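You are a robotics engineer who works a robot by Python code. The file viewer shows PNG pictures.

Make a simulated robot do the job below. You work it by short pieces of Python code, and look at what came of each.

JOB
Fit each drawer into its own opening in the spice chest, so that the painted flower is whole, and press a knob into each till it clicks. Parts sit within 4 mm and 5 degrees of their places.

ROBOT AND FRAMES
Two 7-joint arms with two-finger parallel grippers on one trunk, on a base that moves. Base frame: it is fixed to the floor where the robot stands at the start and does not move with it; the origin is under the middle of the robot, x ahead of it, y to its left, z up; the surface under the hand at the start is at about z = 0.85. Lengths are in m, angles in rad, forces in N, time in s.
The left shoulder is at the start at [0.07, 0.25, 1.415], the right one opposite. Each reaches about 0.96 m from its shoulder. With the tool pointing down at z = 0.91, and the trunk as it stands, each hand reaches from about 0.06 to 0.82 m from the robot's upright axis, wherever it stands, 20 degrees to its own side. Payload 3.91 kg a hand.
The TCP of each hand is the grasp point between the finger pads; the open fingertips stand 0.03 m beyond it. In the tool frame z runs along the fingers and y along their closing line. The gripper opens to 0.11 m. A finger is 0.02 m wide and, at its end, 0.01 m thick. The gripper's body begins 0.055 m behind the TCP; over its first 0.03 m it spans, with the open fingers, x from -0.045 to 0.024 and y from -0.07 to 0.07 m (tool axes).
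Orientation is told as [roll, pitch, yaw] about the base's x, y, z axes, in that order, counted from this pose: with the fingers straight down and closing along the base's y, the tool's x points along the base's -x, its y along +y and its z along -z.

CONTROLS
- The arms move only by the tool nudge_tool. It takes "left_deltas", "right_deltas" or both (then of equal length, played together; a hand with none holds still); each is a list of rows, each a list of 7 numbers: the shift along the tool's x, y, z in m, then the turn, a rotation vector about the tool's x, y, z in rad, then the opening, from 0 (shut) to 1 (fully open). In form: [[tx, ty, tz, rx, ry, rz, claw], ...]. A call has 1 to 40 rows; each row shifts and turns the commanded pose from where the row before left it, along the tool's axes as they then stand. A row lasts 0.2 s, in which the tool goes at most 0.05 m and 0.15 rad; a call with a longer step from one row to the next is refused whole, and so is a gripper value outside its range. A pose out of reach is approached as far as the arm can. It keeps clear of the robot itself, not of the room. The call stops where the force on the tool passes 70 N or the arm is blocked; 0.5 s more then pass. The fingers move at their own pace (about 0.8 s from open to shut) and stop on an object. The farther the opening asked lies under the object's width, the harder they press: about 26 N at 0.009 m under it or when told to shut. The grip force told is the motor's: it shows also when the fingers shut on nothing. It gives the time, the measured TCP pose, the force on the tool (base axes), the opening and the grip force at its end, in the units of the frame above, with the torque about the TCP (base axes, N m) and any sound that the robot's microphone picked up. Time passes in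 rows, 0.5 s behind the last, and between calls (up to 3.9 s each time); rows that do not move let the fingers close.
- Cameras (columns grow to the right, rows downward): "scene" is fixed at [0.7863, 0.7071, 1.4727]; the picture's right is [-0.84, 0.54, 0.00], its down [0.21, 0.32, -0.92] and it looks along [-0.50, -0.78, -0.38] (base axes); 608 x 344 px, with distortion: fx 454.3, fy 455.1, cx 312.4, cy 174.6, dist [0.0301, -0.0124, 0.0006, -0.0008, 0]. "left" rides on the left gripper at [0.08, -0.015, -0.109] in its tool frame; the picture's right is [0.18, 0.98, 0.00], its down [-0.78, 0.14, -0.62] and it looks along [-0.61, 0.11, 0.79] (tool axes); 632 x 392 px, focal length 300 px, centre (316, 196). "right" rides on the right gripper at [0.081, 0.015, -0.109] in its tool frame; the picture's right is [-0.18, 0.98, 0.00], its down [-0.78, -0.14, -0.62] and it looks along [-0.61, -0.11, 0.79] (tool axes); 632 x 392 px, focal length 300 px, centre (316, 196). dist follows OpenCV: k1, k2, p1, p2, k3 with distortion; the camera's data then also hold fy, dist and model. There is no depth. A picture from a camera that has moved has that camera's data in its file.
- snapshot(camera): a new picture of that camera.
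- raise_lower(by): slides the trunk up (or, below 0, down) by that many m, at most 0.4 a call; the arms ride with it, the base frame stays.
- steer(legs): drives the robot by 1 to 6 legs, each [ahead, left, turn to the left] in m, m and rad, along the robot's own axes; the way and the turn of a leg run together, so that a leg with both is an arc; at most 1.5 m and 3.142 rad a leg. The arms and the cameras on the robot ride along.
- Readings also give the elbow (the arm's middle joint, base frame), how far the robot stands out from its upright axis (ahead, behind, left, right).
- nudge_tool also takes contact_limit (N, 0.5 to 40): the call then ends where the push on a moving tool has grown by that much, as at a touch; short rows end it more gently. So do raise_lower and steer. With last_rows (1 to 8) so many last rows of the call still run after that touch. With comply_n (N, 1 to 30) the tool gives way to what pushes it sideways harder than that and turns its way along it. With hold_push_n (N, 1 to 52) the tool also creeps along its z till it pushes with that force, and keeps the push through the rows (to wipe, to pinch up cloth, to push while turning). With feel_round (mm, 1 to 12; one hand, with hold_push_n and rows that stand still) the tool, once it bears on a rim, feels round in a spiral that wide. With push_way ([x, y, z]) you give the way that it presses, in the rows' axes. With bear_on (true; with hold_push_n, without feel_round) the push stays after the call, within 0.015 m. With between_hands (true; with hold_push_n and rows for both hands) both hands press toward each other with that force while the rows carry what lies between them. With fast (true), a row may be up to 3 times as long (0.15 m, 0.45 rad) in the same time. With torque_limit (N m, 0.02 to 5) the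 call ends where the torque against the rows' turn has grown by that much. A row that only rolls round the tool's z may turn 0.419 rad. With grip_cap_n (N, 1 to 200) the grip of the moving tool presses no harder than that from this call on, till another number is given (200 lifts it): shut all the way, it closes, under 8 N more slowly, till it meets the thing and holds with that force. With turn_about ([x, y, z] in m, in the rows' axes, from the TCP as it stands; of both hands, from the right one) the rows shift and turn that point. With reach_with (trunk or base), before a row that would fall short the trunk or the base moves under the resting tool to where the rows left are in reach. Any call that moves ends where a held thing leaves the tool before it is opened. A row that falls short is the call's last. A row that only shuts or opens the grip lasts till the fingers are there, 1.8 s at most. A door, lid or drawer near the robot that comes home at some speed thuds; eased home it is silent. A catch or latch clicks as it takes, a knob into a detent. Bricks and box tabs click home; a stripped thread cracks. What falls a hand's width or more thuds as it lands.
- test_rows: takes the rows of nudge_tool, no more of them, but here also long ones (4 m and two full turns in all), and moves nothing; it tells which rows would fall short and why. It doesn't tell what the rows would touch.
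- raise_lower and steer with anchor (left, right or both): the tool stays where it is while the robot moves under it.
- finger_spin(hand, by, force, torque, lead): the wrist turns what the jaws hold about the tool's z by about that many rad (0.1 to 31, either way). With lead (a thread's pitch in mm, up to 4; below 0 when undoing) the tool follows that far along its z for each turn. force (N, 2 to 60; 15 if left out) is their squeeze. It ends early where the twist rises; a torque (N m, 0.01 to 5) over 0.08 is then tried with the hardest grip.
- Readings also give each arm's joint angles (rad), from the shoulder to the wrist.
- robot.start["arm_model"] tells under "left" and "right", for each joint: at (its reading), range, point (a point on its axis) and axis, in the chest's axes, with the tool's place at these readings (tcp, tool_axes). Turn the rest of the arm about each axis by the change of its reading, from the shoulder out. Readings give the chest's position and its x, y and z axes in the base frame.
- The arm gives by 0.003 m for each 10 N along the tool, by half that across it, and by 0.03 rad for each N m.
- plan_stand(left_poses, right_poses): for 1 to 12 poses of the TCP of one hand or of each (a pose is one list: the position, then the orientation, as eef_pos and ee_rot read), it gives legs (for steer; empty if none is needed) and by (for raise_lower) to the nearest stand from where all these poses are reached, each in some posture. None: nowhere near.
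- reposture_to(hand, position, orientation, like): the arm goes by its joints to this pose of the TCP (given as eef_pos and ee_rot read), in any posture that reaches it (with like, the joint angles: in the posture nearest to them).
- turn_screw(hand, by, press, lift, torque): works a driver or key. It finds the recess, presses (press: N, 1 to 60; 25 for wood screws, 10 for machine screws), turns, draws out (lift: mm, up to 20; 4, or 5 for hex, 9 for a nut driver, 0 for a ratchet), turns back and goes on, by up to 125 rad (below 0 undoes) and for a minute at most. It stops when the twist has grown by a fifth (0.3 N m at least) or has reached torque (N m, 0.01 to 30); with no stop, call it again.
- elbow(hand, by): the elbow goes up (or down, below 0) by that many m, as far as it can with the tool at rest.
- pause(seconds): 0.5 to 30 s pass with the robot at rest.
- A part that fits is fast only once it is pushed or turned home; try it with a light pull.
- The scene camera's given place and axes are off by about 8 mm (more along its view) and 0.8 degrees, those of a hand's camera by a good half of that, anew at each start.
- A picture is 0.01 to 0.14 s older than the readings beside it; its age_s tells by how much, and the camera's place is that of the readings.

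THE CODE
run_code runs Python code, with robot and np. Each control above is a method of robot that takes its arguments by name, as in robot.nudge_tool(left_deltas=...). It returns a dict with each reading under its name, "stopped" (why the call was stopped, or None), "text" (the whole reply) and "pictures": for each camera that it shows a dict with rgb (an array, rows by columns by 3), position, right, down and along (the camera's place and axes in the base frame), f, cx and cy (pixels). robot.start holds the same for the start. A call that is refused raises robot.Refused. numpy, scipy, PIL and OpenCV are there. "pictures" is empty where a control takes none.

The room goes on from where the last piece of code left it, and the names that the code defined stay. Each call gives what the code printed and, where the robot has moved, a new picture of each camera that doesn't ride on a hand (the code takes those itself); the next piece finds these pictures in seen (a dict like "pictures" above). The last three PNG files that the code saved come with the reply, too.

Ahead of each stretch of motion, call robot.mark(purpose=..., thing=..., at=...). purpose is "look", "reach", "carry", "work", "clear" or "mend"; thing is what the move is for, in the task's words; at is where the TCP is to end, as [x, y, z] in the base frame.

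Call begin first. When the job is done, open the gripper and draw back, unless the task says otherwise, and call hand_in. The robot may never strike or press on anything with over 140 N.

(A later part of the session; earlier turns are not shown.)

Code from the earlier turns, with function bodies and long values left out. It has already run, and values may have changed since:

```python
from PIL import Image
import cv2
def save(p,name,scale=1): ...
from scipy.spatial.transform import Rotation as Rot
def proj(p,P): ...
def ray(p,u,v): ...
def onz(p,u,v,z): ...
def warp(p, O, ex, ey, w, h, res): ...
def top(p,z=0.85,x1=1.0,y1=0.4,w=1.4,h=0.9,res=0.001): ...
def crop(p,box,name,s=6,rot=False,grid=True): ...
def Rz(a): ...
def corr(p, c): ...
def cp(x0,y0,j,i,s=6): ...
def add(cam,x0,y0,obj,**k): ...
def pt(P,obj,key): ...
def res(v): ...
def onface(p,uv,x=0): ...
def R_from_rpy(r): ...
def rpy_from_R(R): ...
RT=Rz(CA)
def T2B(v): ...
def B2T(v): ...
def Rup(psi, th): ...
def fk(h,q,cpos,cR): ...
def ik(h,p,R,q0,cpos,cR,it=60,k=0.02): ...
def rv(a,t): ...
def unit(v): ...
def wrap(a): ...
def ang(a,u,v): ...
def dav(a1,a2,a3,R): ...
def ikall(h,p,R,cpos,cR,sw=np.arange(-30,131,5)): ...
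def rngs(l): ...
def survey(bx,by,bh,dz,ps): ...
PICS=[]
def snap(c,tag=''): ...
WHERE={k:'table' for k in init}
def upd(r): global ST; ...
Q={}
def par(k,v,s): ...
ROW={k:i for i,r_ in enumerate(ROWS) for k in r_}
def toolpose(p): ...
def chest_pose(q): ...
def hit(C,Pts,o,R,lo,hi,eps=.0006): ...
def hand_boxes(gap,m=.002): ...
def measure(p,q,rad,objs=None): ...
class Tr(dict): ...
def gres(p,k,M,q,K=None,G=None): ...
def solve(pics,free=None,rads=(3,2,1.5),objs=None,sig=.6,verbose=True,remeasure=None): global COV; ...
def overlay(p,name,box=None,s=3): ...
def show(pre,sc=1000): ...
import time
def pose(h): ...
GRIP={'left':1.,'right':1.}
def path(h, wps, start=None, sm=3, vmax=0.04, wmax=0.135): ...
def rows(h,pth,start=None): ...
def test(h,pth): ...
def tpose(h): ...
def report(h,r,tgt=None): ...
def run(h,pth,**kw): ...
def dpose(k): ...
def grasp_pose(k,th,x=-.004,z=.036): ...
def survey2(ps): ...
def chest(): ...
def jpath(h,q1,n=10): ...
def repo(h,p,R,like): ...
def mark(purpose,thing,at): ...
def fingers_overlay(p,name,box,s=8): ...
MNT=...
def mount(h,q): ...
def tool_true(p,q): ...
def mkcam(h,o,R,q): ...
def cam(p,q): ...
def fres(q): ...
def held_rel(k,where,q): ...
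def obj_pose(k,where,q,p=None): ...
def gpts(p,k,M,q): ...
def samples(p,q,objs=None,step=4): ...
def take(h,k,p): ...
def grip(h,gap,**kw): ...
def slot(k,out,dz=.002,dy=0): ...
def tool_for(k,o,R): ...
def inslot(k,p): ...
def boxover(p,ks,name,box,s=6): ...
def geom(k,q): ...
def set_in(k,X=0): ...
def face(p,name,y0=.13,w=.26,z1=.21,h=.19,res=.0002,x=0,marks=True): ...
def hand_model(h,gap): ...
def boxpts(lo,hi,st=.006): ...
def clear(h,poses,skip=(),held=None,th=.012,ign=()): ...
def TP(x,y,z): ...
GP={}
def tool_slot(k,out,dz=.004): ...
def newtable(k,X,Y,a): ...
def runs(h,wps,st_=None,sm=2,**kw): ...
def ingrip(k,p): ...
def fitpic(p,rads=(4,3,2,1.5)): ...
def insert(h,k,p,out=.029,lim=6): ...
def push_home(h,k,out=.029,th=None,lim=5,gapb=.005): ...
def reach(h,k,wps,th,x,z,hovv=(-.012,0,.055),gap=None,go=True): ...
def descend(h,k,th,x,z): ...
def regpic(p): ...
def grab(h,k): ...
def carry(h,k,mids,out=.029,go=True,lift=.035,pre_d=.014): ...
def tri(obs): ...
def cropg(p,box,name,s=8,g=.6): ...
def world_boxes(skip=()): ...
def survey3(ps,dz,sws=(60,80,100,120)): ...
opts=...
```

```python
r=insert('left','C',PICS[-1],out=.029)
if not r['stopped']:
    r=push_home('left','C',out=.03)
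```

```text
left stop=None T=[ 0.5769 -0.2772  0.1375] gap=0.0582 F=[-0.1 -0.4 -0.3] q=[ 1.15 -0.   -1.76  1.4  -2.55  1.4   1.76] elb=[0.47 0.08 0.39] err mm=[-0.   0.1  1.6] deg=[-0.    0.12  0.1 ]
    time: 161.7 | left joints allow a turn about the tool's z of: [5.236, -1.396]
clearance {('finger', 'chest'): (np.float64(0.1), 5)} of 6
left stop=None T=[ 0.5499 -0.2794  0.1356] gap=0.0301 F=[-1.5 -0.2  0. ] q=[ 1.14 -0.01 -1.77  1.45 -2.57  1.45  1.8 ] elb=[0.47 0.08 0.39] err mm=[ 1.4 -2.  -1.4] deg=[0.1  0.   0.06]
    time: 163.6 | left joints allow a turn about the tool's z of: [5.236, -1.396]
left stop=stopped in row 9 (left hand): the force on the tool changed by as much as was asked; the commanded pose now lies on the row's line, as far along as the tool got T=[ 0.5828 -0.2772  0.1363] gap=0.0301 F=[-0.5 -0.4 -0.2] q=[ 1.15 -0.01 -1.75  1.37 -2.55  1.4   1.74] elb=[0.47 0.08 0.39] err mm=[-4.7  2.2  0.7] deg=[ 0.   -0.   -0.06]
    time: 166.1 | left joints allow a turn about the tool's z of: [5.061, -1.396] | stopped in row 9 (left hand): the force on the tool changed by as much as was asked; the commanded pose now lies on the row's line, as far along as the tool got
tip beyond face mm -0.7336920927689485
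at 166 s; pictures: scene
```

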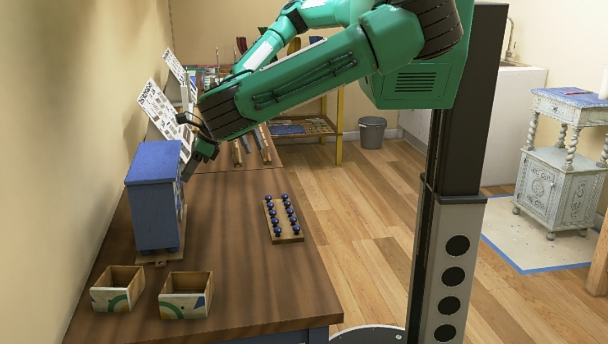

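```python
def push_home(h,k,out=.029,th=None,lim=5,gapb=.005,zm=None):
    p0,R0_=pose(h); w=Q[k+'.w']; o,Rc=slot(k,0,0); ex=Rc[:,0]
    R1=R0_ if th is None else Rc@RT.T@Rup(0,th)
    tipv=R1@[.01,0,.03]; zm=zm or (Q['d.h%d'%ROW[k]]+.005)/2
    back=o+Rc@[-out-gapb,0,zm]-tipv
    end=back+ex*(gapb+out+.004)
    g0=GRIP[h]; GRIP[h]=(w+.008)/.11
    pth=[(p0,R0_,GRIP[h])]+path(h,[(back,R1,None,.4 if th is None else .7)],sm=1)+[(back,R1,max(0,w-.028)/.11)]
    clear(h,pth+[(end-ex*.004,R1,pth[-1][2])],th=.015)
    t=robot.test_rows(**{h+'_deltas':rows(h,pth+[(end,R1,pth[-1][2])])})['text']
    if not t.startswith('every'): print(t); GRIP[h]=g0; return
    mark('clear','drawer',back)
    r=run(h,pth); set_in(k)
    if r['stopped']: return r
    mark('work','drawer',end-ex*.004)
    p1,R2=pose(h)
    r=run(h,path(h,[(p1+ex*((end-p1)@ex),R2,None,.12)],sm=1),contact_limit=lim)
    print('tip beyond face mm',((pose(h)[0]+tipv-o)@ex)*1000)
    return r
p0,R0_=pose('left')
for th in (33,36):
    GP['B']=grasp_pose('B',th,x=-.001,z=.05); gp,gR=GP['B']
    ins=tool_slot('B',.103); end=tool_slot('B',.029); o,Rc=slot('B',0,0); Rp=Rup(0,th); push=(o+[0,0,.036]-Rp@[.01,0,.03],Rp)
    clear('left',[(*end,.09/.11),(*push,.06/.11)],th=.025); clear('left',[(gp,gR,1)],skip='B',th=.025)
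    pth2=path('left',[(p0+RT@[-.05,0,0],R0_,None),(TP(.5,.05,.15),Rup(-60,30),None),(gp+[0,0,.055],gR,None),(gp,gR,None),(gp+[0,0,.06],gR,None),(TP(.5,.08,.12),Rup(-60,29),None),(*ins,None),(*push,None)],sm=.01,vmax=.08,wmax=.149)
    print(th,len(pth2),test('left',pth2))
```

```text
clearance {('cam', 'chest'): (np.float64(9.1), 1), ('finger', 'chest'): (np.float64(0.3), 1), ('stalk', 'chest'): (np.float64(24.3), 1)} of 2
clearance {('finger', 'table'): (np.float64(19.4), 0)} of 1
33 27 every row is in reach
clearance {('cam', 'chest'): (np.float64(12.9), 1), ('finger', 'chest'): (np.float64(0.3), 1)} of 2
clearance {('finger', 'table'): (np.float64(19.9), 0)} of 1
36 27 every row is in reach
at 166 s; pictures: scene
```

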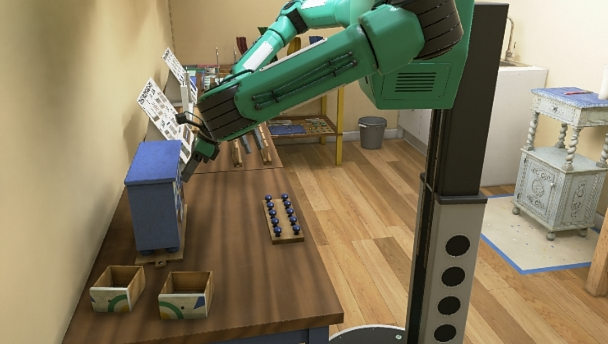

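```python
reach('left','B',[(p0+RT@[-.055,0,0],R0_,None,.6),(TP(.495,.03,.15),Rup(-60,30),.08),(TP(.56,.17,.13),Rup(-95,33),.11)],34,-.001,.05)
```

```text
clearance {('finger', 'chest'): (np.float64(5.6), 0)} of 20
clearance {} of 1
every row is in reach
left stop=None T=[0.5913 0.1888 0.0973] gap=0.1070 F=[ 0.2 -0.3 -0.7] q=[ 1.25  1.04 -1.93  1.48 -0.93  0.78 -1.61] elb=[0.36 0.46 0.48] err mm=[-1.4  0.7 -0. ] deg=[0.04 0.09 0.37]
    time: 171.4 | left joints allow a turn about the tool's z of: [1.396, -4.887]
hovB {'A': 44, 'B': 116} res 0.28 dp [ 0.5 -0.2  1.1 -0.3  0.3 -0.5]
{'B.table.X': '590.4±0.2', 'B.table.Y': '175.5±0.3', 'B.table.a': '-1750.8±1.4'}
at 171 s; pictures: scene, a.png
```

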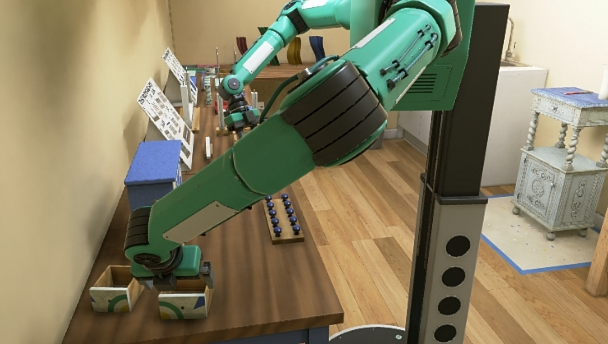

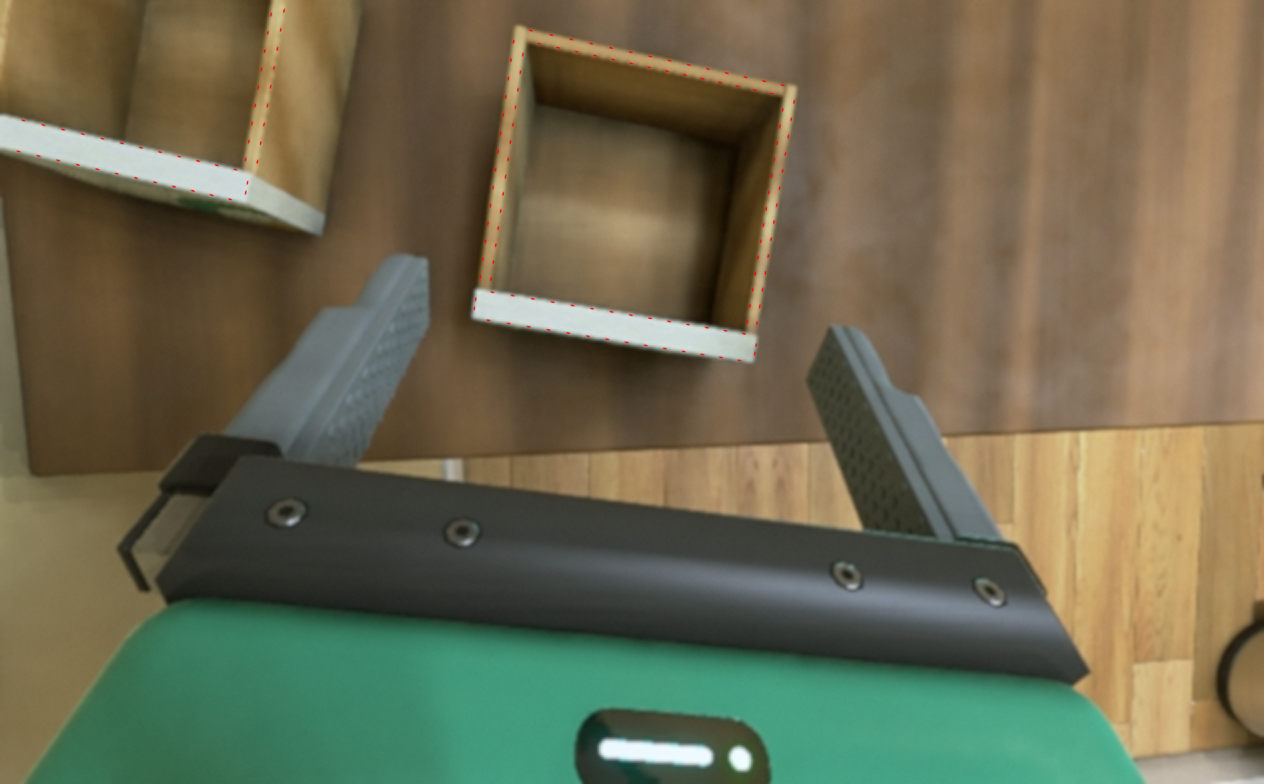

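```python
if descend('left','B',34,-.001,.05):
    grab('left','B')
    carry('left','B',[(TP(.51,.1,.115),Rup(-72,31),None),(TP(.475,-.03,.11),Rup(-30,31),None)],out=.029,lift=.03)
```

```text
left stop=None T=[0.5909 0.1761 0.0418] gap=0.1070 F=[ 0.6  0.6 -0.5] q=[ 1.13  0.96 -1.9   1.37 -0.9   0.74 -1.7 ] elb=[0.38 0.44 0.45] err mm=[ 0.3 -0.4 -0.5] deg=[-0.05 -0.09 -0.42]
    time: 172.8 | left joints allow a turn about the tool's z of: [1.396, -5.061]
preB {'A': 18, 'B': 100} res 0.25 dp [ 0.6  0.1  0.2  0.9  0.9 -1.1]
tcp in drawer mm [-0.5  0.1 49.8] yaw err deg -0.26 roll 0.16
left stop=None T=[0.5911 0.1763 0.0419] gap=0.0900 F=[-0.   0.6  0.6] q=[ 1.13  0.95 -1.9   1.37 -0.9   0.74 -1.7 ] elb=[0.38 0.44 0.45]
    time: 173.4 | left joints allow a turn about the tool's z of: [1.396, -5.061]
    grip force 25.9
heldB {'A': 19, 'B': 100} res 0.31 dp [ 0.3  0.1  0.4  0.1 -0.   0.1]
{'B.held8.x': '0.2±0.4', 'B.held8.y': '-0.0±0.3', 'B.held8.z': '-0.0±0.3', 'B.held8.r': '1.1±3.6', 'B.held8.p': '1.4±3.4', 'B.held8.a': '-2.0±2.3'}
clearance {('held', 'table'): (np.float64(4.5), 0), ('held', 'chest'): (np.float64(14.3), 18)} of 19
19 every row is in reach
left stop=None T=[ 0.5058 -0.1138  0.0837] gap=0.0900 F=[ 0.5 -0.   0. ] q=[ 0.96  0.38 -1.76  1.83 -2.84  1.48  1.82] elb=[0.44 0.24 0.34] err mm=[ 1.4  0.3 -1.8] deg=[0.33 0.12 0.2 ]
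    time: 178.2 | left joints allow a turn about the tool's z of: [5.585, -1.222]
insB {'B': 93, 'c': 52} res 0.33 dp [-0.4  2.1  0.1 -1.5  1.  -4.4]
B front [-101.6   -1.3    2.2] back [-12.3  -0.9   2. ] rpy deg [0.09 0.13 0.3 ]
{'B.held8.x': '0.2±0.3', 'B.held8.y': '-0.0±0.3', 'B.held8.z': '-0.2±0.3', 'B.held8.r': '1.2±3.7', 'B.held8.p': '2.3±3.0', 'B.held8.a': '-2.6±1.6'}
at 178 s; pictures: scene, b.png, a.png
```

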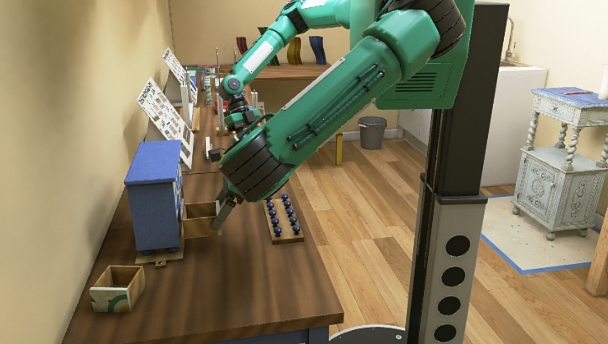

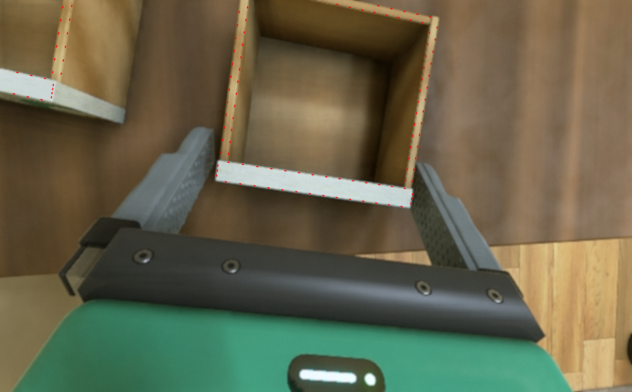

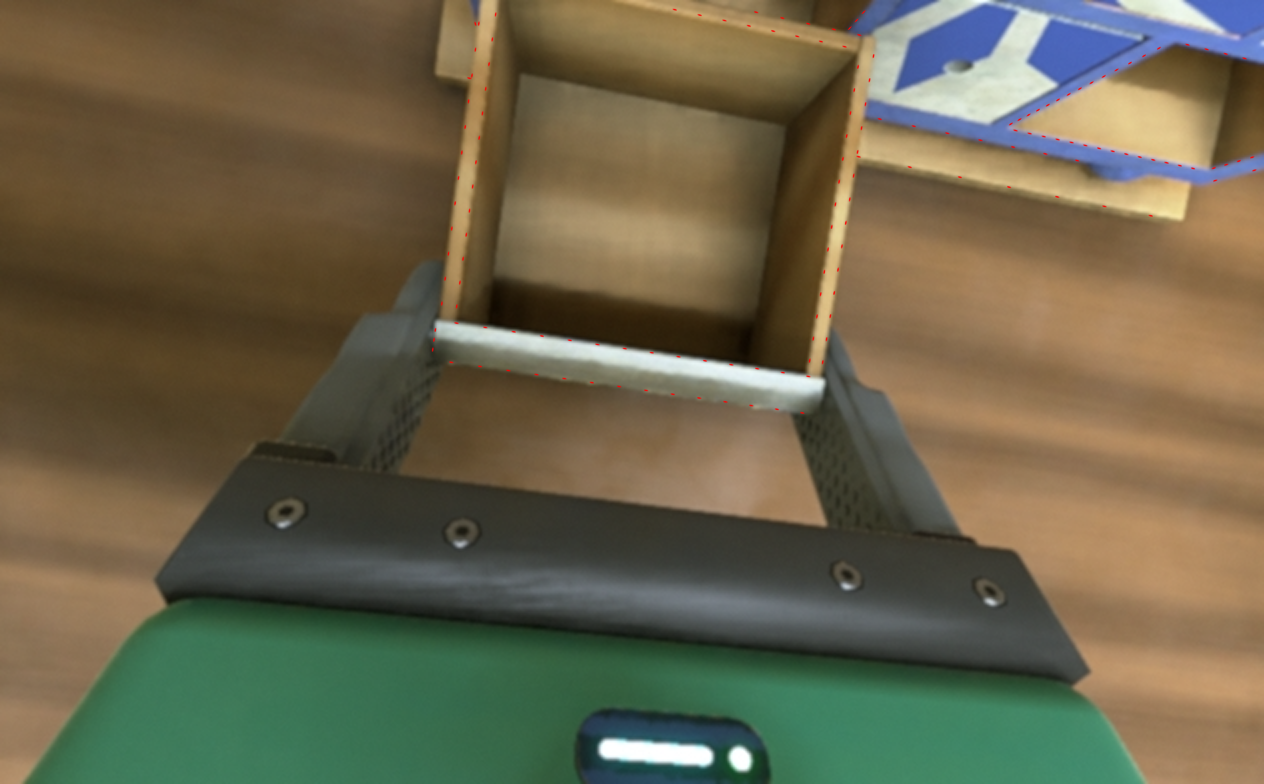

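```python
_geom2=geom
def geom(k,q):
    E,B=_geom2(k,q)
    if k=='c':
        pw=q['c.pw']/2
        E=E+[((-q['c.pf'],s*pw,q['c.pt']),(.028,s*pw,q['c.pt']),(0,-s,0),'lum') for s in (1,-1)]
    return E,B
p=PICS[-1]
o,R=chest_pose(Q)
for tag,uv in [('insJ',cp(0,0,256,229,2)),('insJ',cp(0,0,1019,79,2)),('insB',cp(0,0,436,75,2)),('insB',cp(0,0,1185,219,2))]:
    x=[x for x in PICS if x['tag']==tag][0]; print(tag,R.T@(onz(cam(x,Q),*uv,o[2]+Q['c.pt'])-o))
t0=time.time(); solve(PICS,rads=(3,2,1.5),verbose=False); print(time.time()-t0)
show(('c.pw','c.pt','c.pf','c.X','c.Y','c.B','B.w','p%d'%p['id'])); inslot('B',p); overlay(p,'a.png',(200,0,632,130),4)
```

```text
insJ [-0.0058  0.1489  0.0059]
insJ [-0.0039 -0.1493  0.0059]
insB [-0.0065  0.1478  0.0059]
insB [-0.0038 -0.1518  0.0059]
24.15792226791382
{'c.X': '607.9±0.1', 'c.Y': '-187.7±0.1', 'c.pw': '298.1±0.3', 'c.pf': '5.4±0.1', 'c.pt': '6.2±0.4', 'c.Br': '27.3±0.1', 'c.Bl': '119.4±0.1', 'B.w': '90.0±0.1', 'p50.0': '-0.9±0.2', 'p50.1': '2.0±0.2', 'p50.2': '0.3±0.3', 'p50.3': '0.3±1.2', 'p50.4': '3.7±1.6', 'p50.5': '-4.1±1.2'}
B front [-101.7   -1.1    1.8] back [-12.5  -0.5   2. ] rpy deg [ 0.21 -0.1   0.42]
at 178 s; pictures: a.png
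```

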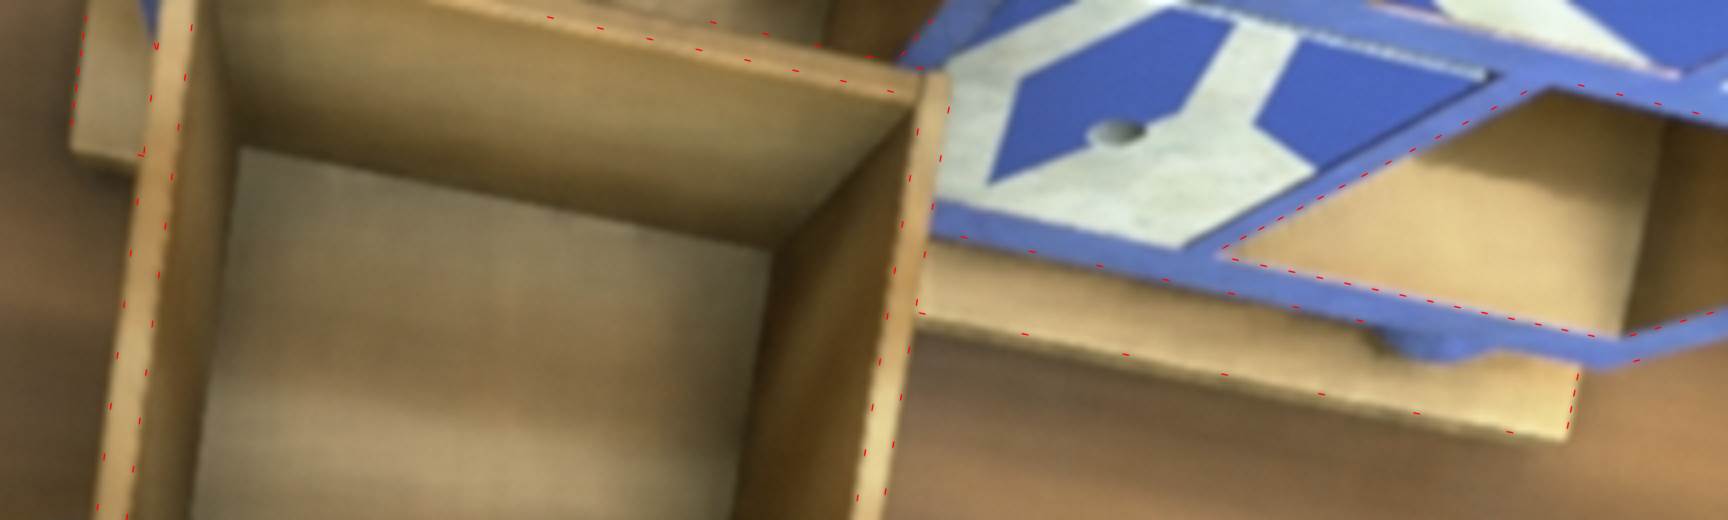

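```python
r=insert('left','B',PICS[-1],out=.029)
if not r['stopped']:
    r=push_home('left','B',out=.03,zm=.036)
```

```text
left stop=None T=[ 0.5782 -0.1133  0.0856] gap=0.0900 F=[-0.5  0.8 -1.3] q=[ 1.01  0.39 -1.73  1.68 -2.77  1.33  1.72] elb=[0.45 0.24 0.36] err mm=[0.  1.  1.1] deg=[-0.07 -0.02 -0.26]
    time: 182.0 | left joints allow a turn about the tool's z of: [5.411, -1.396]
clearance {('cam', 'chest'): (np.float64(11.1), 5), ('finger', 'chest'): (np.float64(-0.0), 5)} of 6
left stop=None T=[ 0.5481 -0.1134  0.0863] gap=0.0623 F=[ 0.1 -0.2 -0.6] q=[ 1.    0.39 -1.75  1.75 -2.79  1.39  1.76] elb=[0.44 0.24 0.35] err mm=[ 0.3  0.8 -0.6] deg=[ 0.14  0.06 -0.02]
    time: 183.8 | left joints allow a turn about the tool's z of: [5.411, -1.396]
left stop=stopped in row 10 (left hand): the force on the tool changed by as much as was asked; the commanded pose now lies on the row's line, as far along as the tool got T=[ 0.5824 -0.114   0.0878] gap=0.0623 F=[-0.8  0.5  0.6] q=[ 1.02  0.38 -1.72  1.67 -2.76  1.33  1.71] elb=[0.45 0.24 0.36] err mm=[-4.4 -0.6  1.5] deg=[0.05 0.06 0.26]
    time: 186.4 | left joints allow a turn about the tool's z of: [5.411, -1.396] | stopped in row 10 (left hand): the force on the tool changed by as much as was asked; the commanded pose now lies on the row's line, as far along as the tool got
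tip beyond face mm -0.43823593519561527
at 186 s; pictures: scene
```

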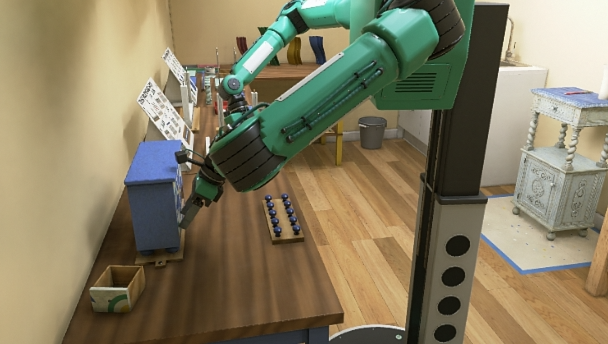

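```python
byt={p['tag']:p for p in PICS}
cropg(PICS[1],(310,70,490,190),'a.png',7,.9)
cropg(PICS[3],(500,40,632,130),'b.png',9,.9)
print('table back edge',[B2T(onz(cam(byt['hovB'],Q),*cp(0,0,j,i,2),.85)) for j,i in [(30,473),(8,290)]],[B2T(onz(cam(byt['hovH'],Q),*cp(0,0,j,i,2),.85)) for j,i in [(20,0),(160,570)]])
cropg(byt['hovH'],(0,0,140,300),'c.png',4,.8)
# body plate corners seen by both hand cameras
for h,pts in [('left',[(243,457),(155,580),(1016,550),(1089,671)]),('right',[(219,552),(127,688),(1067,445),(1182,580)])]:
    K=mkcam(h,np.zeros(3),np.eye(3),Q)
    for j,i in pts:
        d=ray(K,*cp(0,0,j,i,2)); print(h,(K['position']+d*(.0235-K['position'][0])/d[0]).round(4))
```

```text
table back edge [array([ 0.807 ,  0.218 , -0.0079]), array([ 0.8081,  0.1504, -0.0079])] [array([ 0.8093, -0.5263, -0.0079]), array([ 0.8118, -0.2999, -0.0079])]
left [ 0.0235 -0.0542 -0.0565]
left [ 0.0235 -0.0541 -0.0746]
left [ 0.0235  0.0533 -0.056 ]
left [ 0.0235  0.0531 -0.0743]
right [ 0.0235 -0.0525 -0.0563]
right [ 0.0235 -0.0528 -0.0744]
right [ 0.0235  0.0542 -0.0563]
right [ 0.0235  0.0544 -0.0742]
at 186 s; pictures: a.png, b.png, c.png
```

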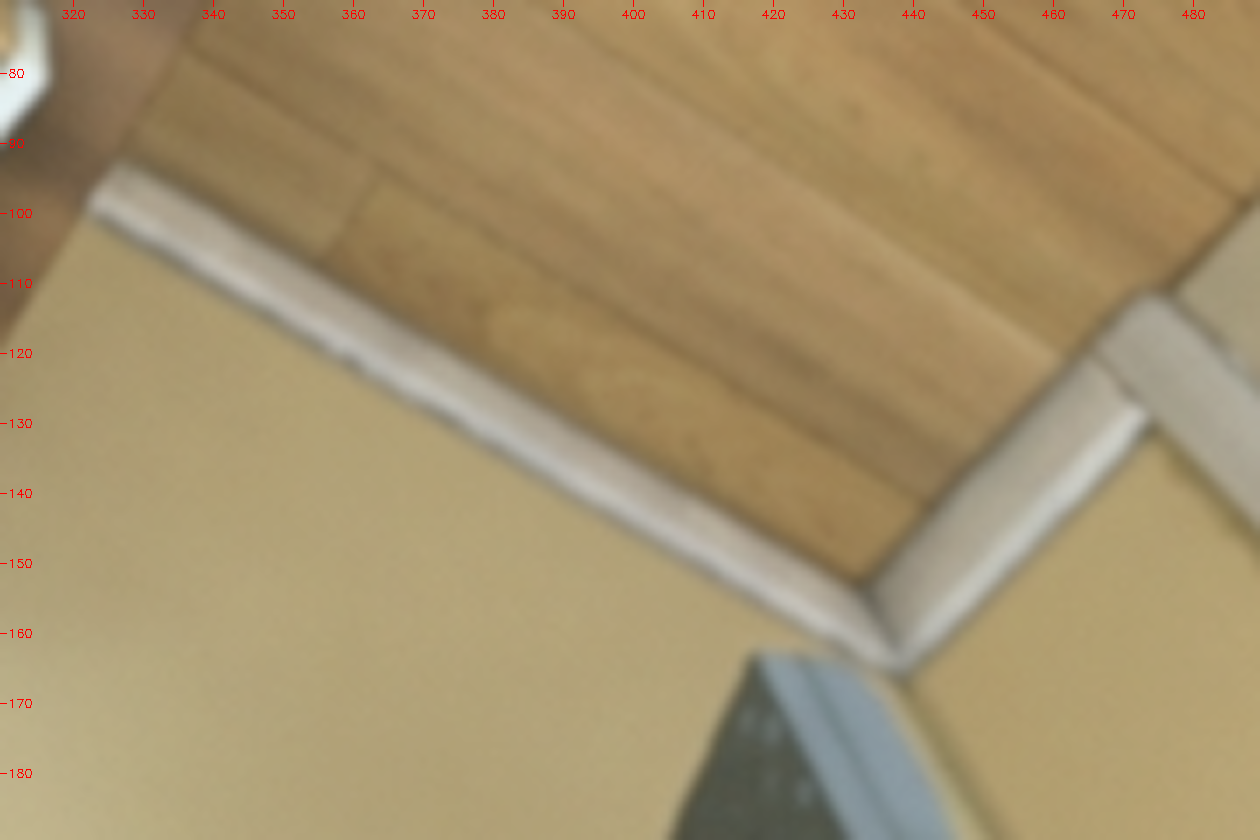

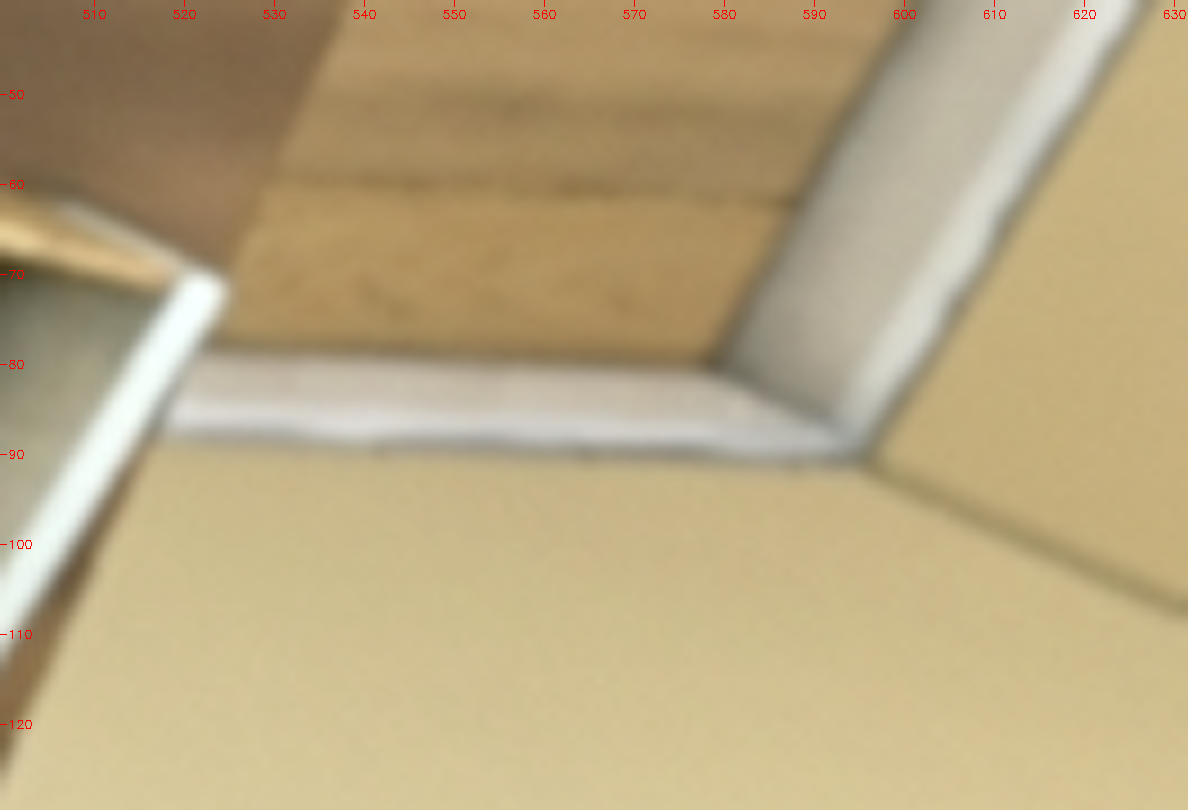

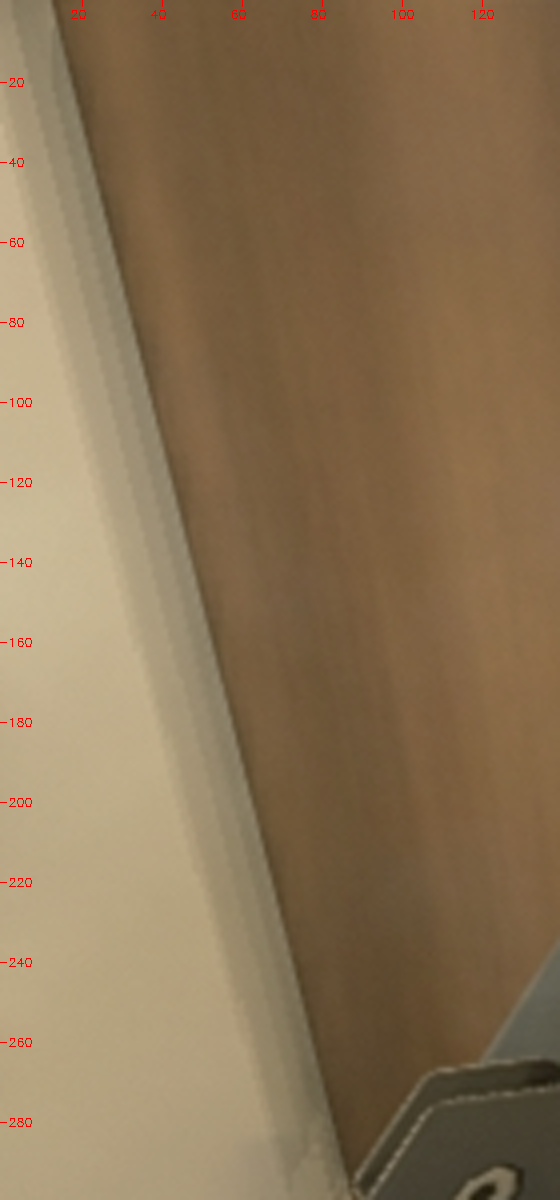

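```python
K1=cam(PICS[1],Q);K3=cam(PICS[3],Q)
print('floor line',[B2T(onz(K1,*cp(310,70,j,i,7),0)) for j,i in [(128,160),(865,588)]],B2T(onz(K3,*cp(500,40,720,368,9),0)))
X,e=tri([(PICS[1],cp(310,70,903,676,7)),(PICS[3],cp(500,40,862,462,9))]); print('wall corner',B2T(X),X[2],e)
_hm=hand_model
def hand_model(h,gap):
    B=_hm(h,gap); B[0]=('body',(-.025,-.058,-.112),(.025,.058,-.055))
    for s in (1,-1): B.append(('bracket',(-.014,min(s*gap/2,s*(gap/2+.017)),-.075),(.014,max(s*gap/2,s*(gap/2+.017)),-.05)))
    return B
p0,R0_=pose('left'); th=34
GP['A']=grasp_pose('A',th,x=-.001,z=.05); gp,gR=GP['A']
ins=tool_slot('A',.103); end=tool_slot('A',.029); o,Rc=slot('A',0,0); Rp=Rup(0,th); push=(o+[0,0,.036]-Rp@[.01,0,.03],Rp)
clear('left',[(gp,gR,.092/.11)],skip='A',th=.04)
pth2=path('left',[(p0+RT@[-.05,0,0],R0_,None),(TP(.53,.05,.13),Rup(-60,30),None),(gp+[0,0,.055],gR,None),(gp,gR,None),(gp+[0,0,.04],gR,None),(TP(.55,.1,.11),Rup(-85,31),None),(TP(.48,-.08,.11),Rup(-45,30),None),(*ins,None),(*push,None)],sm=.01,vmax=.08,wmax=.149)
print(th,len(pth2),test('left',pth2))
```

```text
floor line [array([ 0.7994,  0.4003, -0.8579]), array([ 0.7943,  1.0747, -0.8579])] [ 0.7968  1.0794 -0.8579]
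wall corner [ 0.8064  1.0759 -0.7445] 0.11333776218390472 [array([-0.1,  0.2]), array([ 0.1, -0.3])]
clearance {('body', 'wall'): (np.float64(4.3), 0), ('block', 'wall'): (np.float64(12.5), 0), ('cam', 'wall'): (np.float64(38.8), 0), ('stalk', 'wall'): (np.float64(36.5), 0), ('neck', 'wall'): (np.float64(17.3), 0), ('wrist', 'wall'): (np.float64(-8.8), 0), ('finger', 'table'): (np.float64(19.5), 0), ('finger', 'wall'): (np.float64(8.7), 0), ('bracket', 'wall'): (np.float64(6.3), 0)} of 1
34 28 every row is in reach
at 186 s; pictures: scene
```

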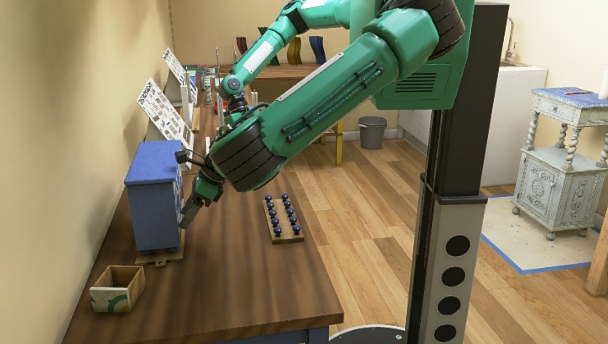

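```python
p=dict(robot.snapshot(camera='scene')['pictures']['scene'],cam='scene'); K=cam(p,Q); x0,y0,x1,y1,s=160,130,240,240,11
im=cv2.resize(p['rgb'].astype(np.uint8)[y0:y1,x0:x1],None,fx=s,fy=s,interpolation=cv2.INTER_CUBIC)
im=np.clip(255*(im/255.)**.7,0,255).astype(np.uint8)
def cam_pts(h,half=.014,front=.003,back=.028):
    t,Rm=MNT[h]; return boxpts((-half,-half,-back),(half,half,front),.007)@Rm.T+t
o,R=pose('left')
uv=(proj(K,cam_pts('left')@R.T+o)-[x0,y0]+.5)*s
cv2.polylines(im,[cv2.convexHull(uv.astype(np.int32))],True,(255,0,0),1)
for n,lo,hi in hand_model('left',.062):
    if n in('body','finger','neck'):
        uv=(proj(K,boxpts(lo,hi,1)@R.T+o)-[x0,y0]+.5)*s; cv2.polylines(im,[cv2.convexHull(uv.astype(np.int32))],True,(255,255,0),1)
Image.fromarray(im).save('a.png')
for th,z in ((19,.061),(22,.061)):
    GP['A']=grasp_pose('A',th,x=.003,z=z); gp,gR=GP['A']; end=tool_slot('A',.031,.003)
    X=np.array([B2T(x) for x in cam_pts('left')@end[1].T+end[0]]); print(th,'cam lowest over top mm',1000*(X[:,2].min()-Q['zt']-Q['c.H']))
    clear('left',[(gp,gR,.089/.11)],skip='A',th=.03); clear('left',[(*end,.074/.11)],th=.02)
    for x in ikall('left',gp,gR,*chest(),sw=[90,110]):
        if x[1][5]>0:
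            _,_,pts,axs=fk('left',x[1],*chest()); a=abs((RT.T@axs[5])[0]); print('  ',x[1].round(2),'wrist far X',B2T(pts[5])[0]+.04*np.sqrt(1-a*a)+.048*a)
```

```text
19 cam lowest over top mm 10.954479606972962
clearance {('body', 'wall'): (np.float64(10.6), 0), ('block', 'wall'): (np.float64(18.4), 0), ('neck', 'wall'): (np.float64(25.9), 0), ('wrist', 'wall'): (np.float64(3.6), 0), ('finger', 'table'): (np.float64(29.4), 0), ('finger', 'wall'): (np.float64(13.8), 0), ('bracket', 'wall'): (np.float64(12.4), 0)} of 1
clearance {('cam', 'chest'): (np.float64(6.3), 0), ('stalk', 'chest'): (np.float64(17.4), 0), ('finger', 'chest'): (np.float64(9.1), 0)} of 1
   [ 1.09  0.58 -1.57  0.88 -1.35  1.07 -1.51] wrist far X 0.8003682660190713
   [ 1.26  0.55 -1.98  0.88 -1.    0.92 -1.58] wrist far X 0.7978020928476183
22 cam lowest over top mm 13.414594963183452
clearance {('body', 'wall'): (np.float64(9.4), 0), ('block', 'wall'): (np.float64(17.3), 0), ('neck', 'wall'): (np.float64(24.3), 0), ('wrist', 'wall'): (np.float64(1.1), 0), ('finger', 'table'): (np.float64(29.4), 0), ('finger', 'wall'): (np.float64(13.2), 0), ('bracket', 'wall'): (np.float64(11.6), 0)} of 1
clearance {('cam', 'chest'): (np.float64(7.7), 0), ('finger', 'chest'): (np.float64(7.8), 0)} of 1
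   [ 1.09  0.58 -1.57  0.85 -1.28  1.07 -1.57] wrist far X 0.8001857752872252
   [ 1.25  0.55 -1.98  0.85 -0.92  0.93 -1.65] wrist far X 0.7969863820380099
at 186 s; pictures: a.png
```

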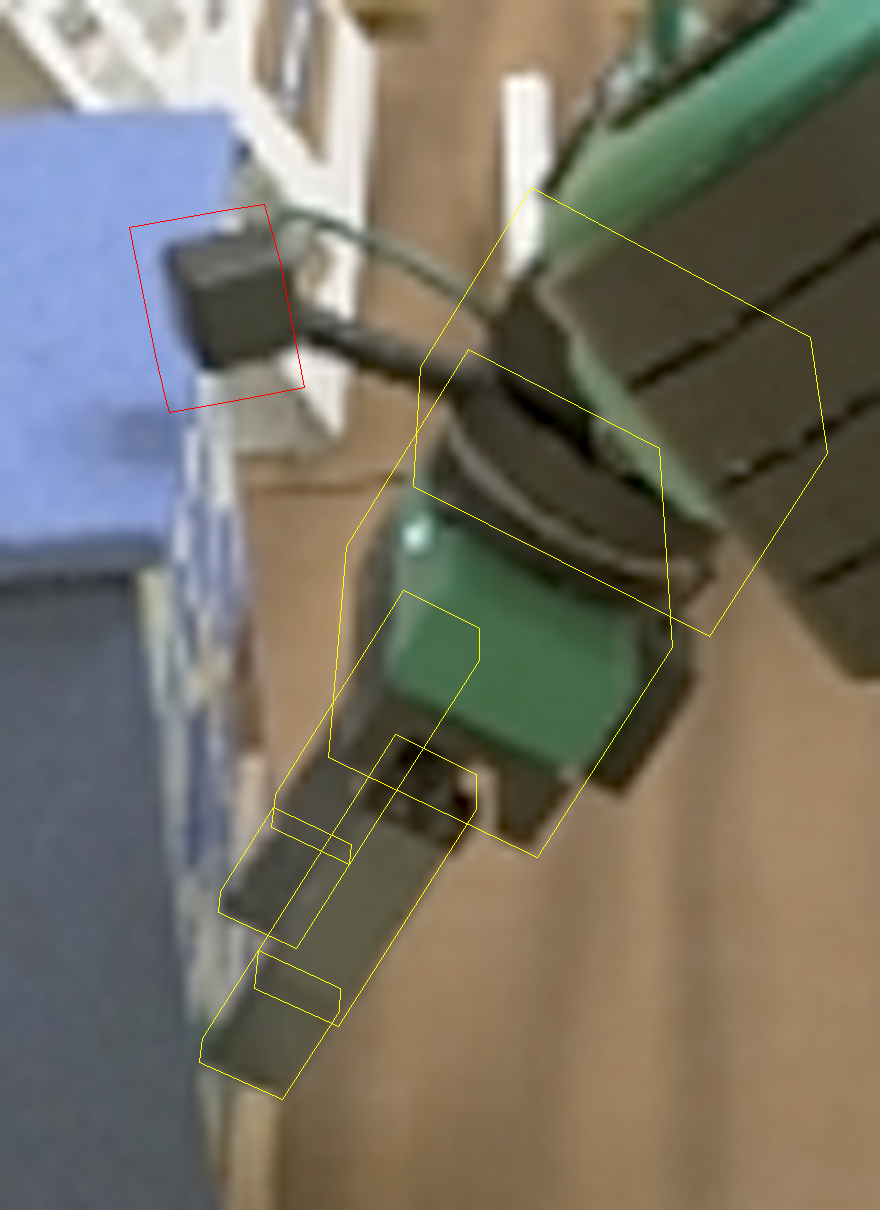

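```python
p0,R0_=pose('left')
reach('left','A',[(p0+RT@[-.055,0,0],R0_,None,.6),(TP(.52,.05,.13),Rup(-60,22),.08),(TP(.64,.14,.13),Rup(-102,15),.089)],15,.004,.061,gap=.089,hovv=(-.002,-.015,.055))
```

```text
clearance {('cam', 'chest'): (np.float64(14.5), 0), ('finger', 'chest'): (np.float64(5.5), 0)} of 22
clearance {('body', 'wall'): (np.float64(12.4), 0), ('wrist', 'wall'): (np.float64(7.2), 0), ('finger', 'wall'): (np.float64(14.9), 0), ('bracket', 'wall'): (np.float64(13.7), 0)} of 1
every row is in reach
left stop=None T=[0.72   0.1246 0.1083] gap=0.0891 F=[ 0.8  0.1 -0.4] q=[ 1.35  0.68 -1.95  1.14 -1.21  0.95 -1.35] elb=[0.46 0.34 0.48] err mm=[ 0.3 -0.1 -0. ] deg=[-0.25  0.    0.08]
    time: 191.2 | left joints allow a turn about the tool's z of: [1.571, -4.538]
hovA {'A': 106} res 0.15 dp [ 1.1 -0.2  1.2 -0.1  0.3  0. ]
{'A.table.X': '734.5±0.2', 'A.table.Y': '123.1±0.2', 'A.table.a': '-1805.2±1.8'}
at 191 s; pictures: scene, a.png
```

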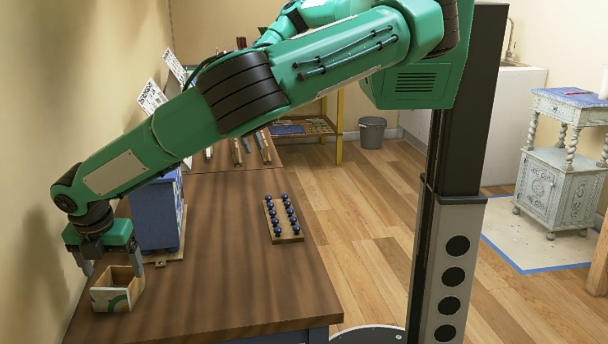

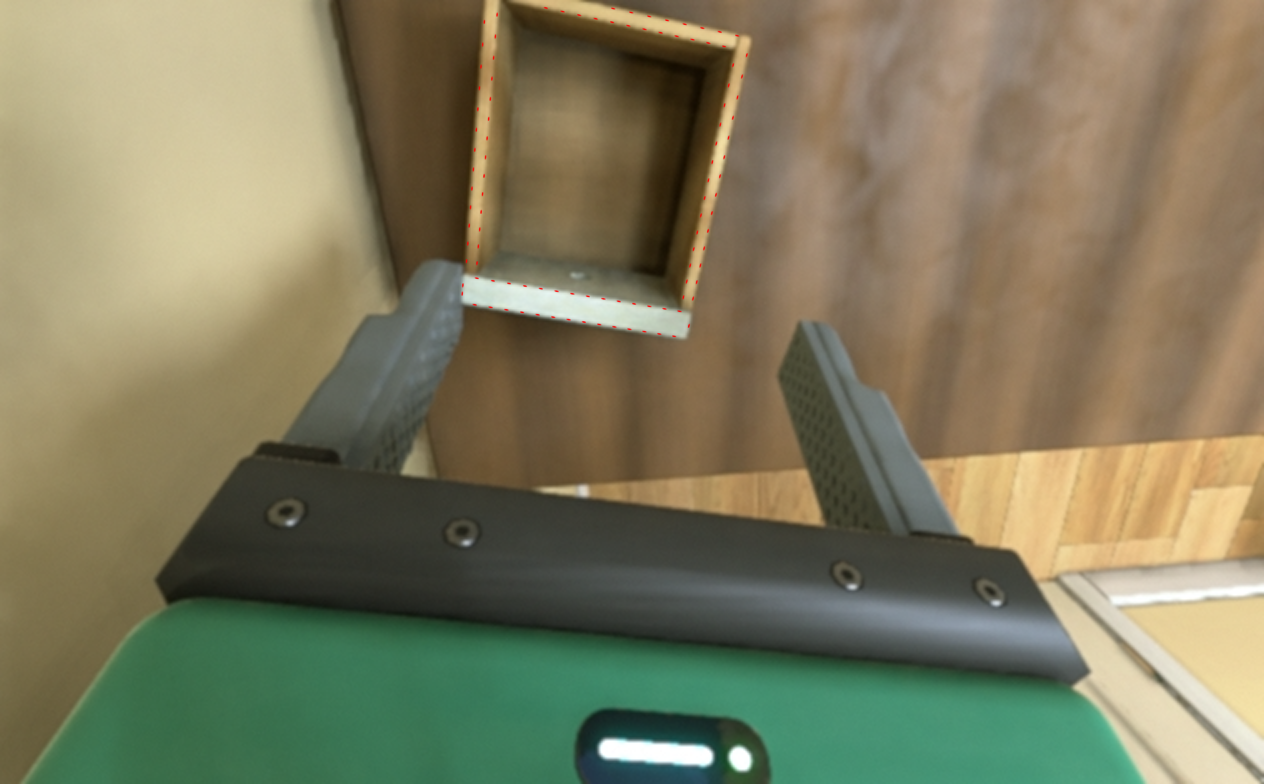

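```python
GP['A']=grasp_pose('A',15,x=.004,z=.061); gp,gR=GP['A']; o,Rd=dpose('A')
mark('reach','drawer',gp)
r=runs('left',[(gp+Rd@[0,-.002,.033],gR,None,.3),(gp,gR,None,.3)],tool_true(PICS[-1],Q),sm=1,contact_limit=5)
p=snap('left','preA'); fitpic(p); ingrip('A',p); overlay(p,'a.png',s=2)
```

```text
left stop=None T=[0.7347 0.1202 0.0537] gap=0.0891 F=[ 0.4  0.7 -0.1] q=[ 1.24  0.57 -1.92  0.94 -1.18  0.93 -1.45] elb=[0.46 0.31 0.44] err mm=[1.1 1.1 0.4] deg=[ 0.39 -0.04  0.15]
    time: 194.4 | left joints allow a turn about the tool's z of: [1.571, -4.712]
preA {'A': 93} res 0.22 dp [ 1.3  0.1  1.3 -0.  -0.1 -0. ]
tcp in drawer mm [ 4.5  0.5 60.2] yaw err deg 0.05 roll -0.00
at 194 s; pictures: scene, a.png
```

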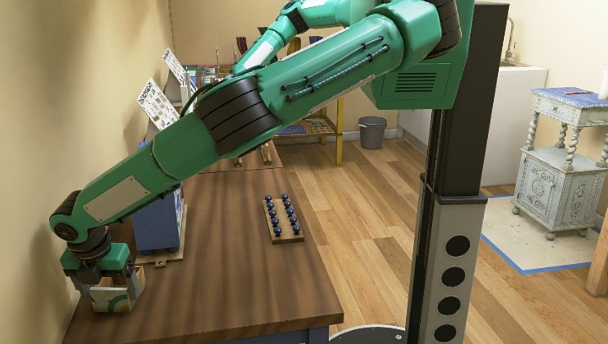

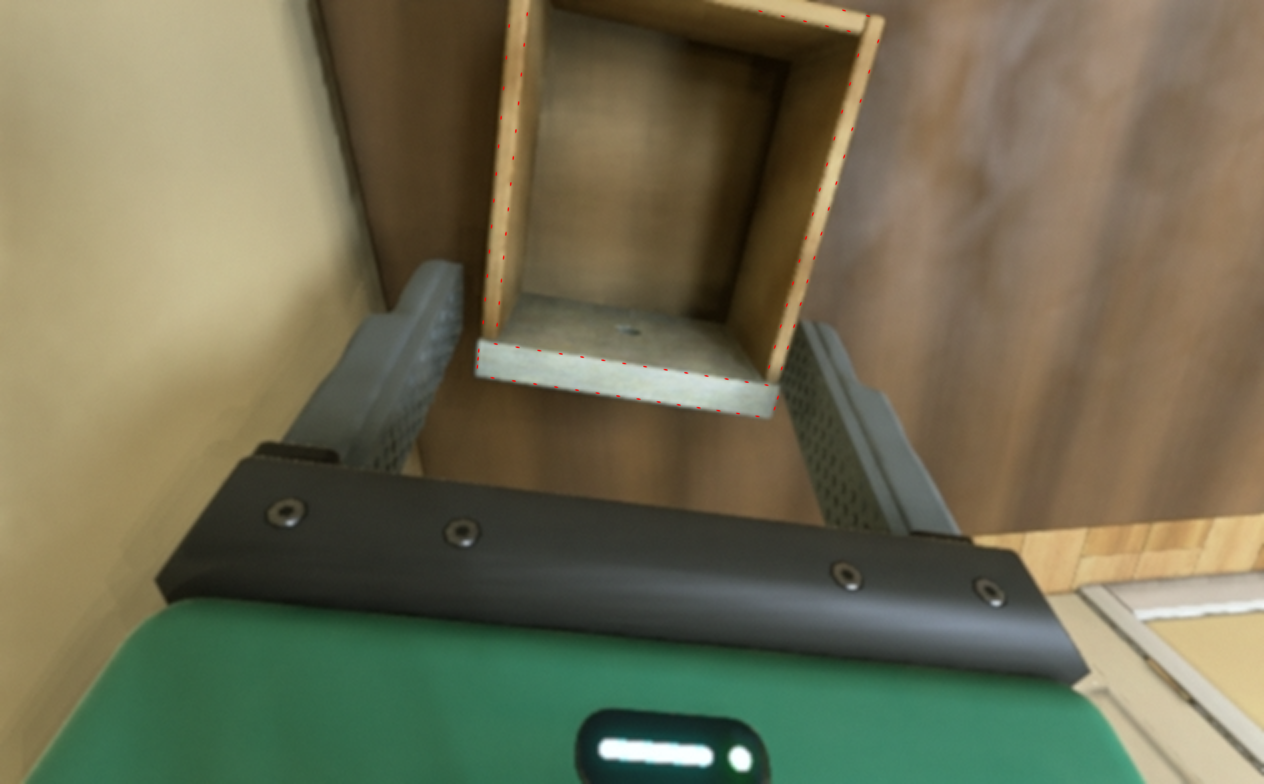

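```python
grab('left','A')
for dth,pd in ((0,.012),(6,.014),(10,.016)):
    o,Rs=slot('A',.089+pd,.004); back=o+Rs[:,0]*.089; R2=Rs@Rot.from_euler('y',-dth,degrees=True).as_matrix(); a=tool_for('A',back-R2[:,0]*.089,R2)
    K=mkcam('left',*a,Q); oc,Rc=chest_pose(Q)
    print(dth,B2T(a[0]),[proj(K,oc+Rc@v).round() for v in [(-.0054,-.149,.006),(.02,-.149,.006),(0,-.13,.029),(0,-.12,.038),(-.0054,0,.006),(-.0054,.149,.006)]])
```

```text
left stop=None T=[0.735  0.1199 0.0537] gap=0.0742 F=[-0.2 -0.4  0.1] q=[ 1.24  0.57 -1.91  0.93 -1.18  0.93 -1.45] elb=[0.46 0.31 0.44]
    time: 194.9 | left joints allow a turn about the tool's z of: [1.571, -4.712]
    grip force 25.4
heldA {'A': 92} res 0.27 dp [-0.   0.2  0.2 -0.1  0.1 -0. ]
{'A.held9.x': '0.1±0.6', 'A.held9.y': '-0.1±0.4', 'A.held9.z': '-0.0±0.4', 'A.held9.r': '-0.0±3.6', 'A.held9.p': '-0.8±4.5', 'A.held9.a': '-3.0±2.5'}
0 [ 0.5116 -0.2691  0.0958] [array([430.,  31.]), array([443., -13.]), array([418.,  10.]), array([407.,   3.]), array([204., -20.]), array([-68., -81.])]
6 [ 0.5037 -0.2691  0.0867] [array([429.,  34.]), array([440.,  -8.]), array([418.,   9.]), array([407.,   1.]), array([205., -16.]), array([-65., -76.])]
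10 [ 0.4984 -0.2691  0.0802] [array([428.,  35.]), array([438.,  -6.]), array([418.,   8.]), array([407.,  -2.]), array([205., -14.]), array([-64., -74.])]
at 195 s; pictures: scene
```

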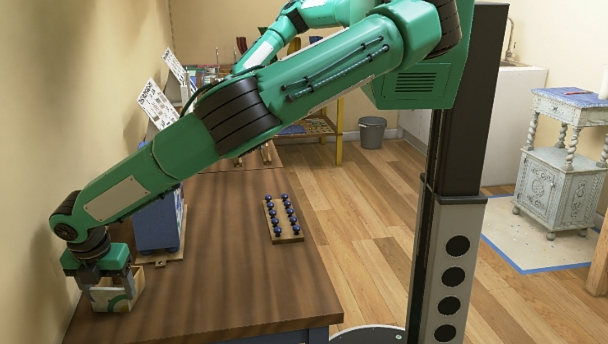

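```python
st_=tool_true(PICS[-1],Q); p0,R0_=st_
a=tool_for('A',*slot('A',.089+.016,.006,dy=.026))
wps=[(p0+RT@[-.012,0,.022],R0_,None,.5),(TP(.62,.125,.1),Rup(-100,15),None),(TP(.5,.05,.11),Rup(-72,15),None),(TP(.485,-.14,.108),Rup(-15,15),None),(*a,None,.7)]
pth=path('left',wps,start=st_); clear('left',pth,held='A',th=.02)
c=tool_for('A',*slot('A',.032,.003)); t=test('left',pth+[(*c,GRIP['left'])]); print(len(pth),t)
if t.startswith('every'):
    mark('carry','drawer',c[0]); runs('left',wps,st_,sm=3)
    p=snap('left','insA'); fitpic(p); inslot('A',p); show('A.'+WHERE['A']); overlay(p,'a.png',s=2); overlay(p,'b.png',(380,0,560,90),8)
```

```text
clearance {('body', 'wall'): (np.float64(13.6), 0), ('wrist', 'wall'): (np.float64(8.4), 0), ('held', 'table'): (np.float64(4.4), 0), ('held', 'chest'): (np.float64(16.3), 21)} of 22
22 every row is in reach
left stop=None T=[ 0.5073 -0.2439  0.0964] gap=0.0742 F=[ 0.5  0.6 -0.1] q=[ 1.1   0.08 -1.74  1.5  -2.3   1.38  1.7 ] elb=[0.47 0.12 0.37] err mm=[-0.3 -0.8 -1.4] deg=[-0.05  0.08 -0.15]
    time: 200.3 | left joints allow a turn about the tool's z of: [5.061, -1.745]
insA {'A': 61, 'c': 9} res 0.30 dp [-0.7 -0.1  1.  -0.1  0.2 -0.4]
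A front [-106.3   25.6    3.4] back [-17.   25.4   3.1] rpy deg [-0.02  0.17 -0.12]
{'A.held9.x': '-0.2±0.4', 'A.held9.y': '-0.1±0.3', 'A.held9.z': '-0.2±0.3', 'A.held9.r': '0.5±3.6', 'A.held9.p': '0.3±4.2', 'A.held9.a': '-3.1±2.2'}
at 200 s; pictures: scene, a.png, b.png
```

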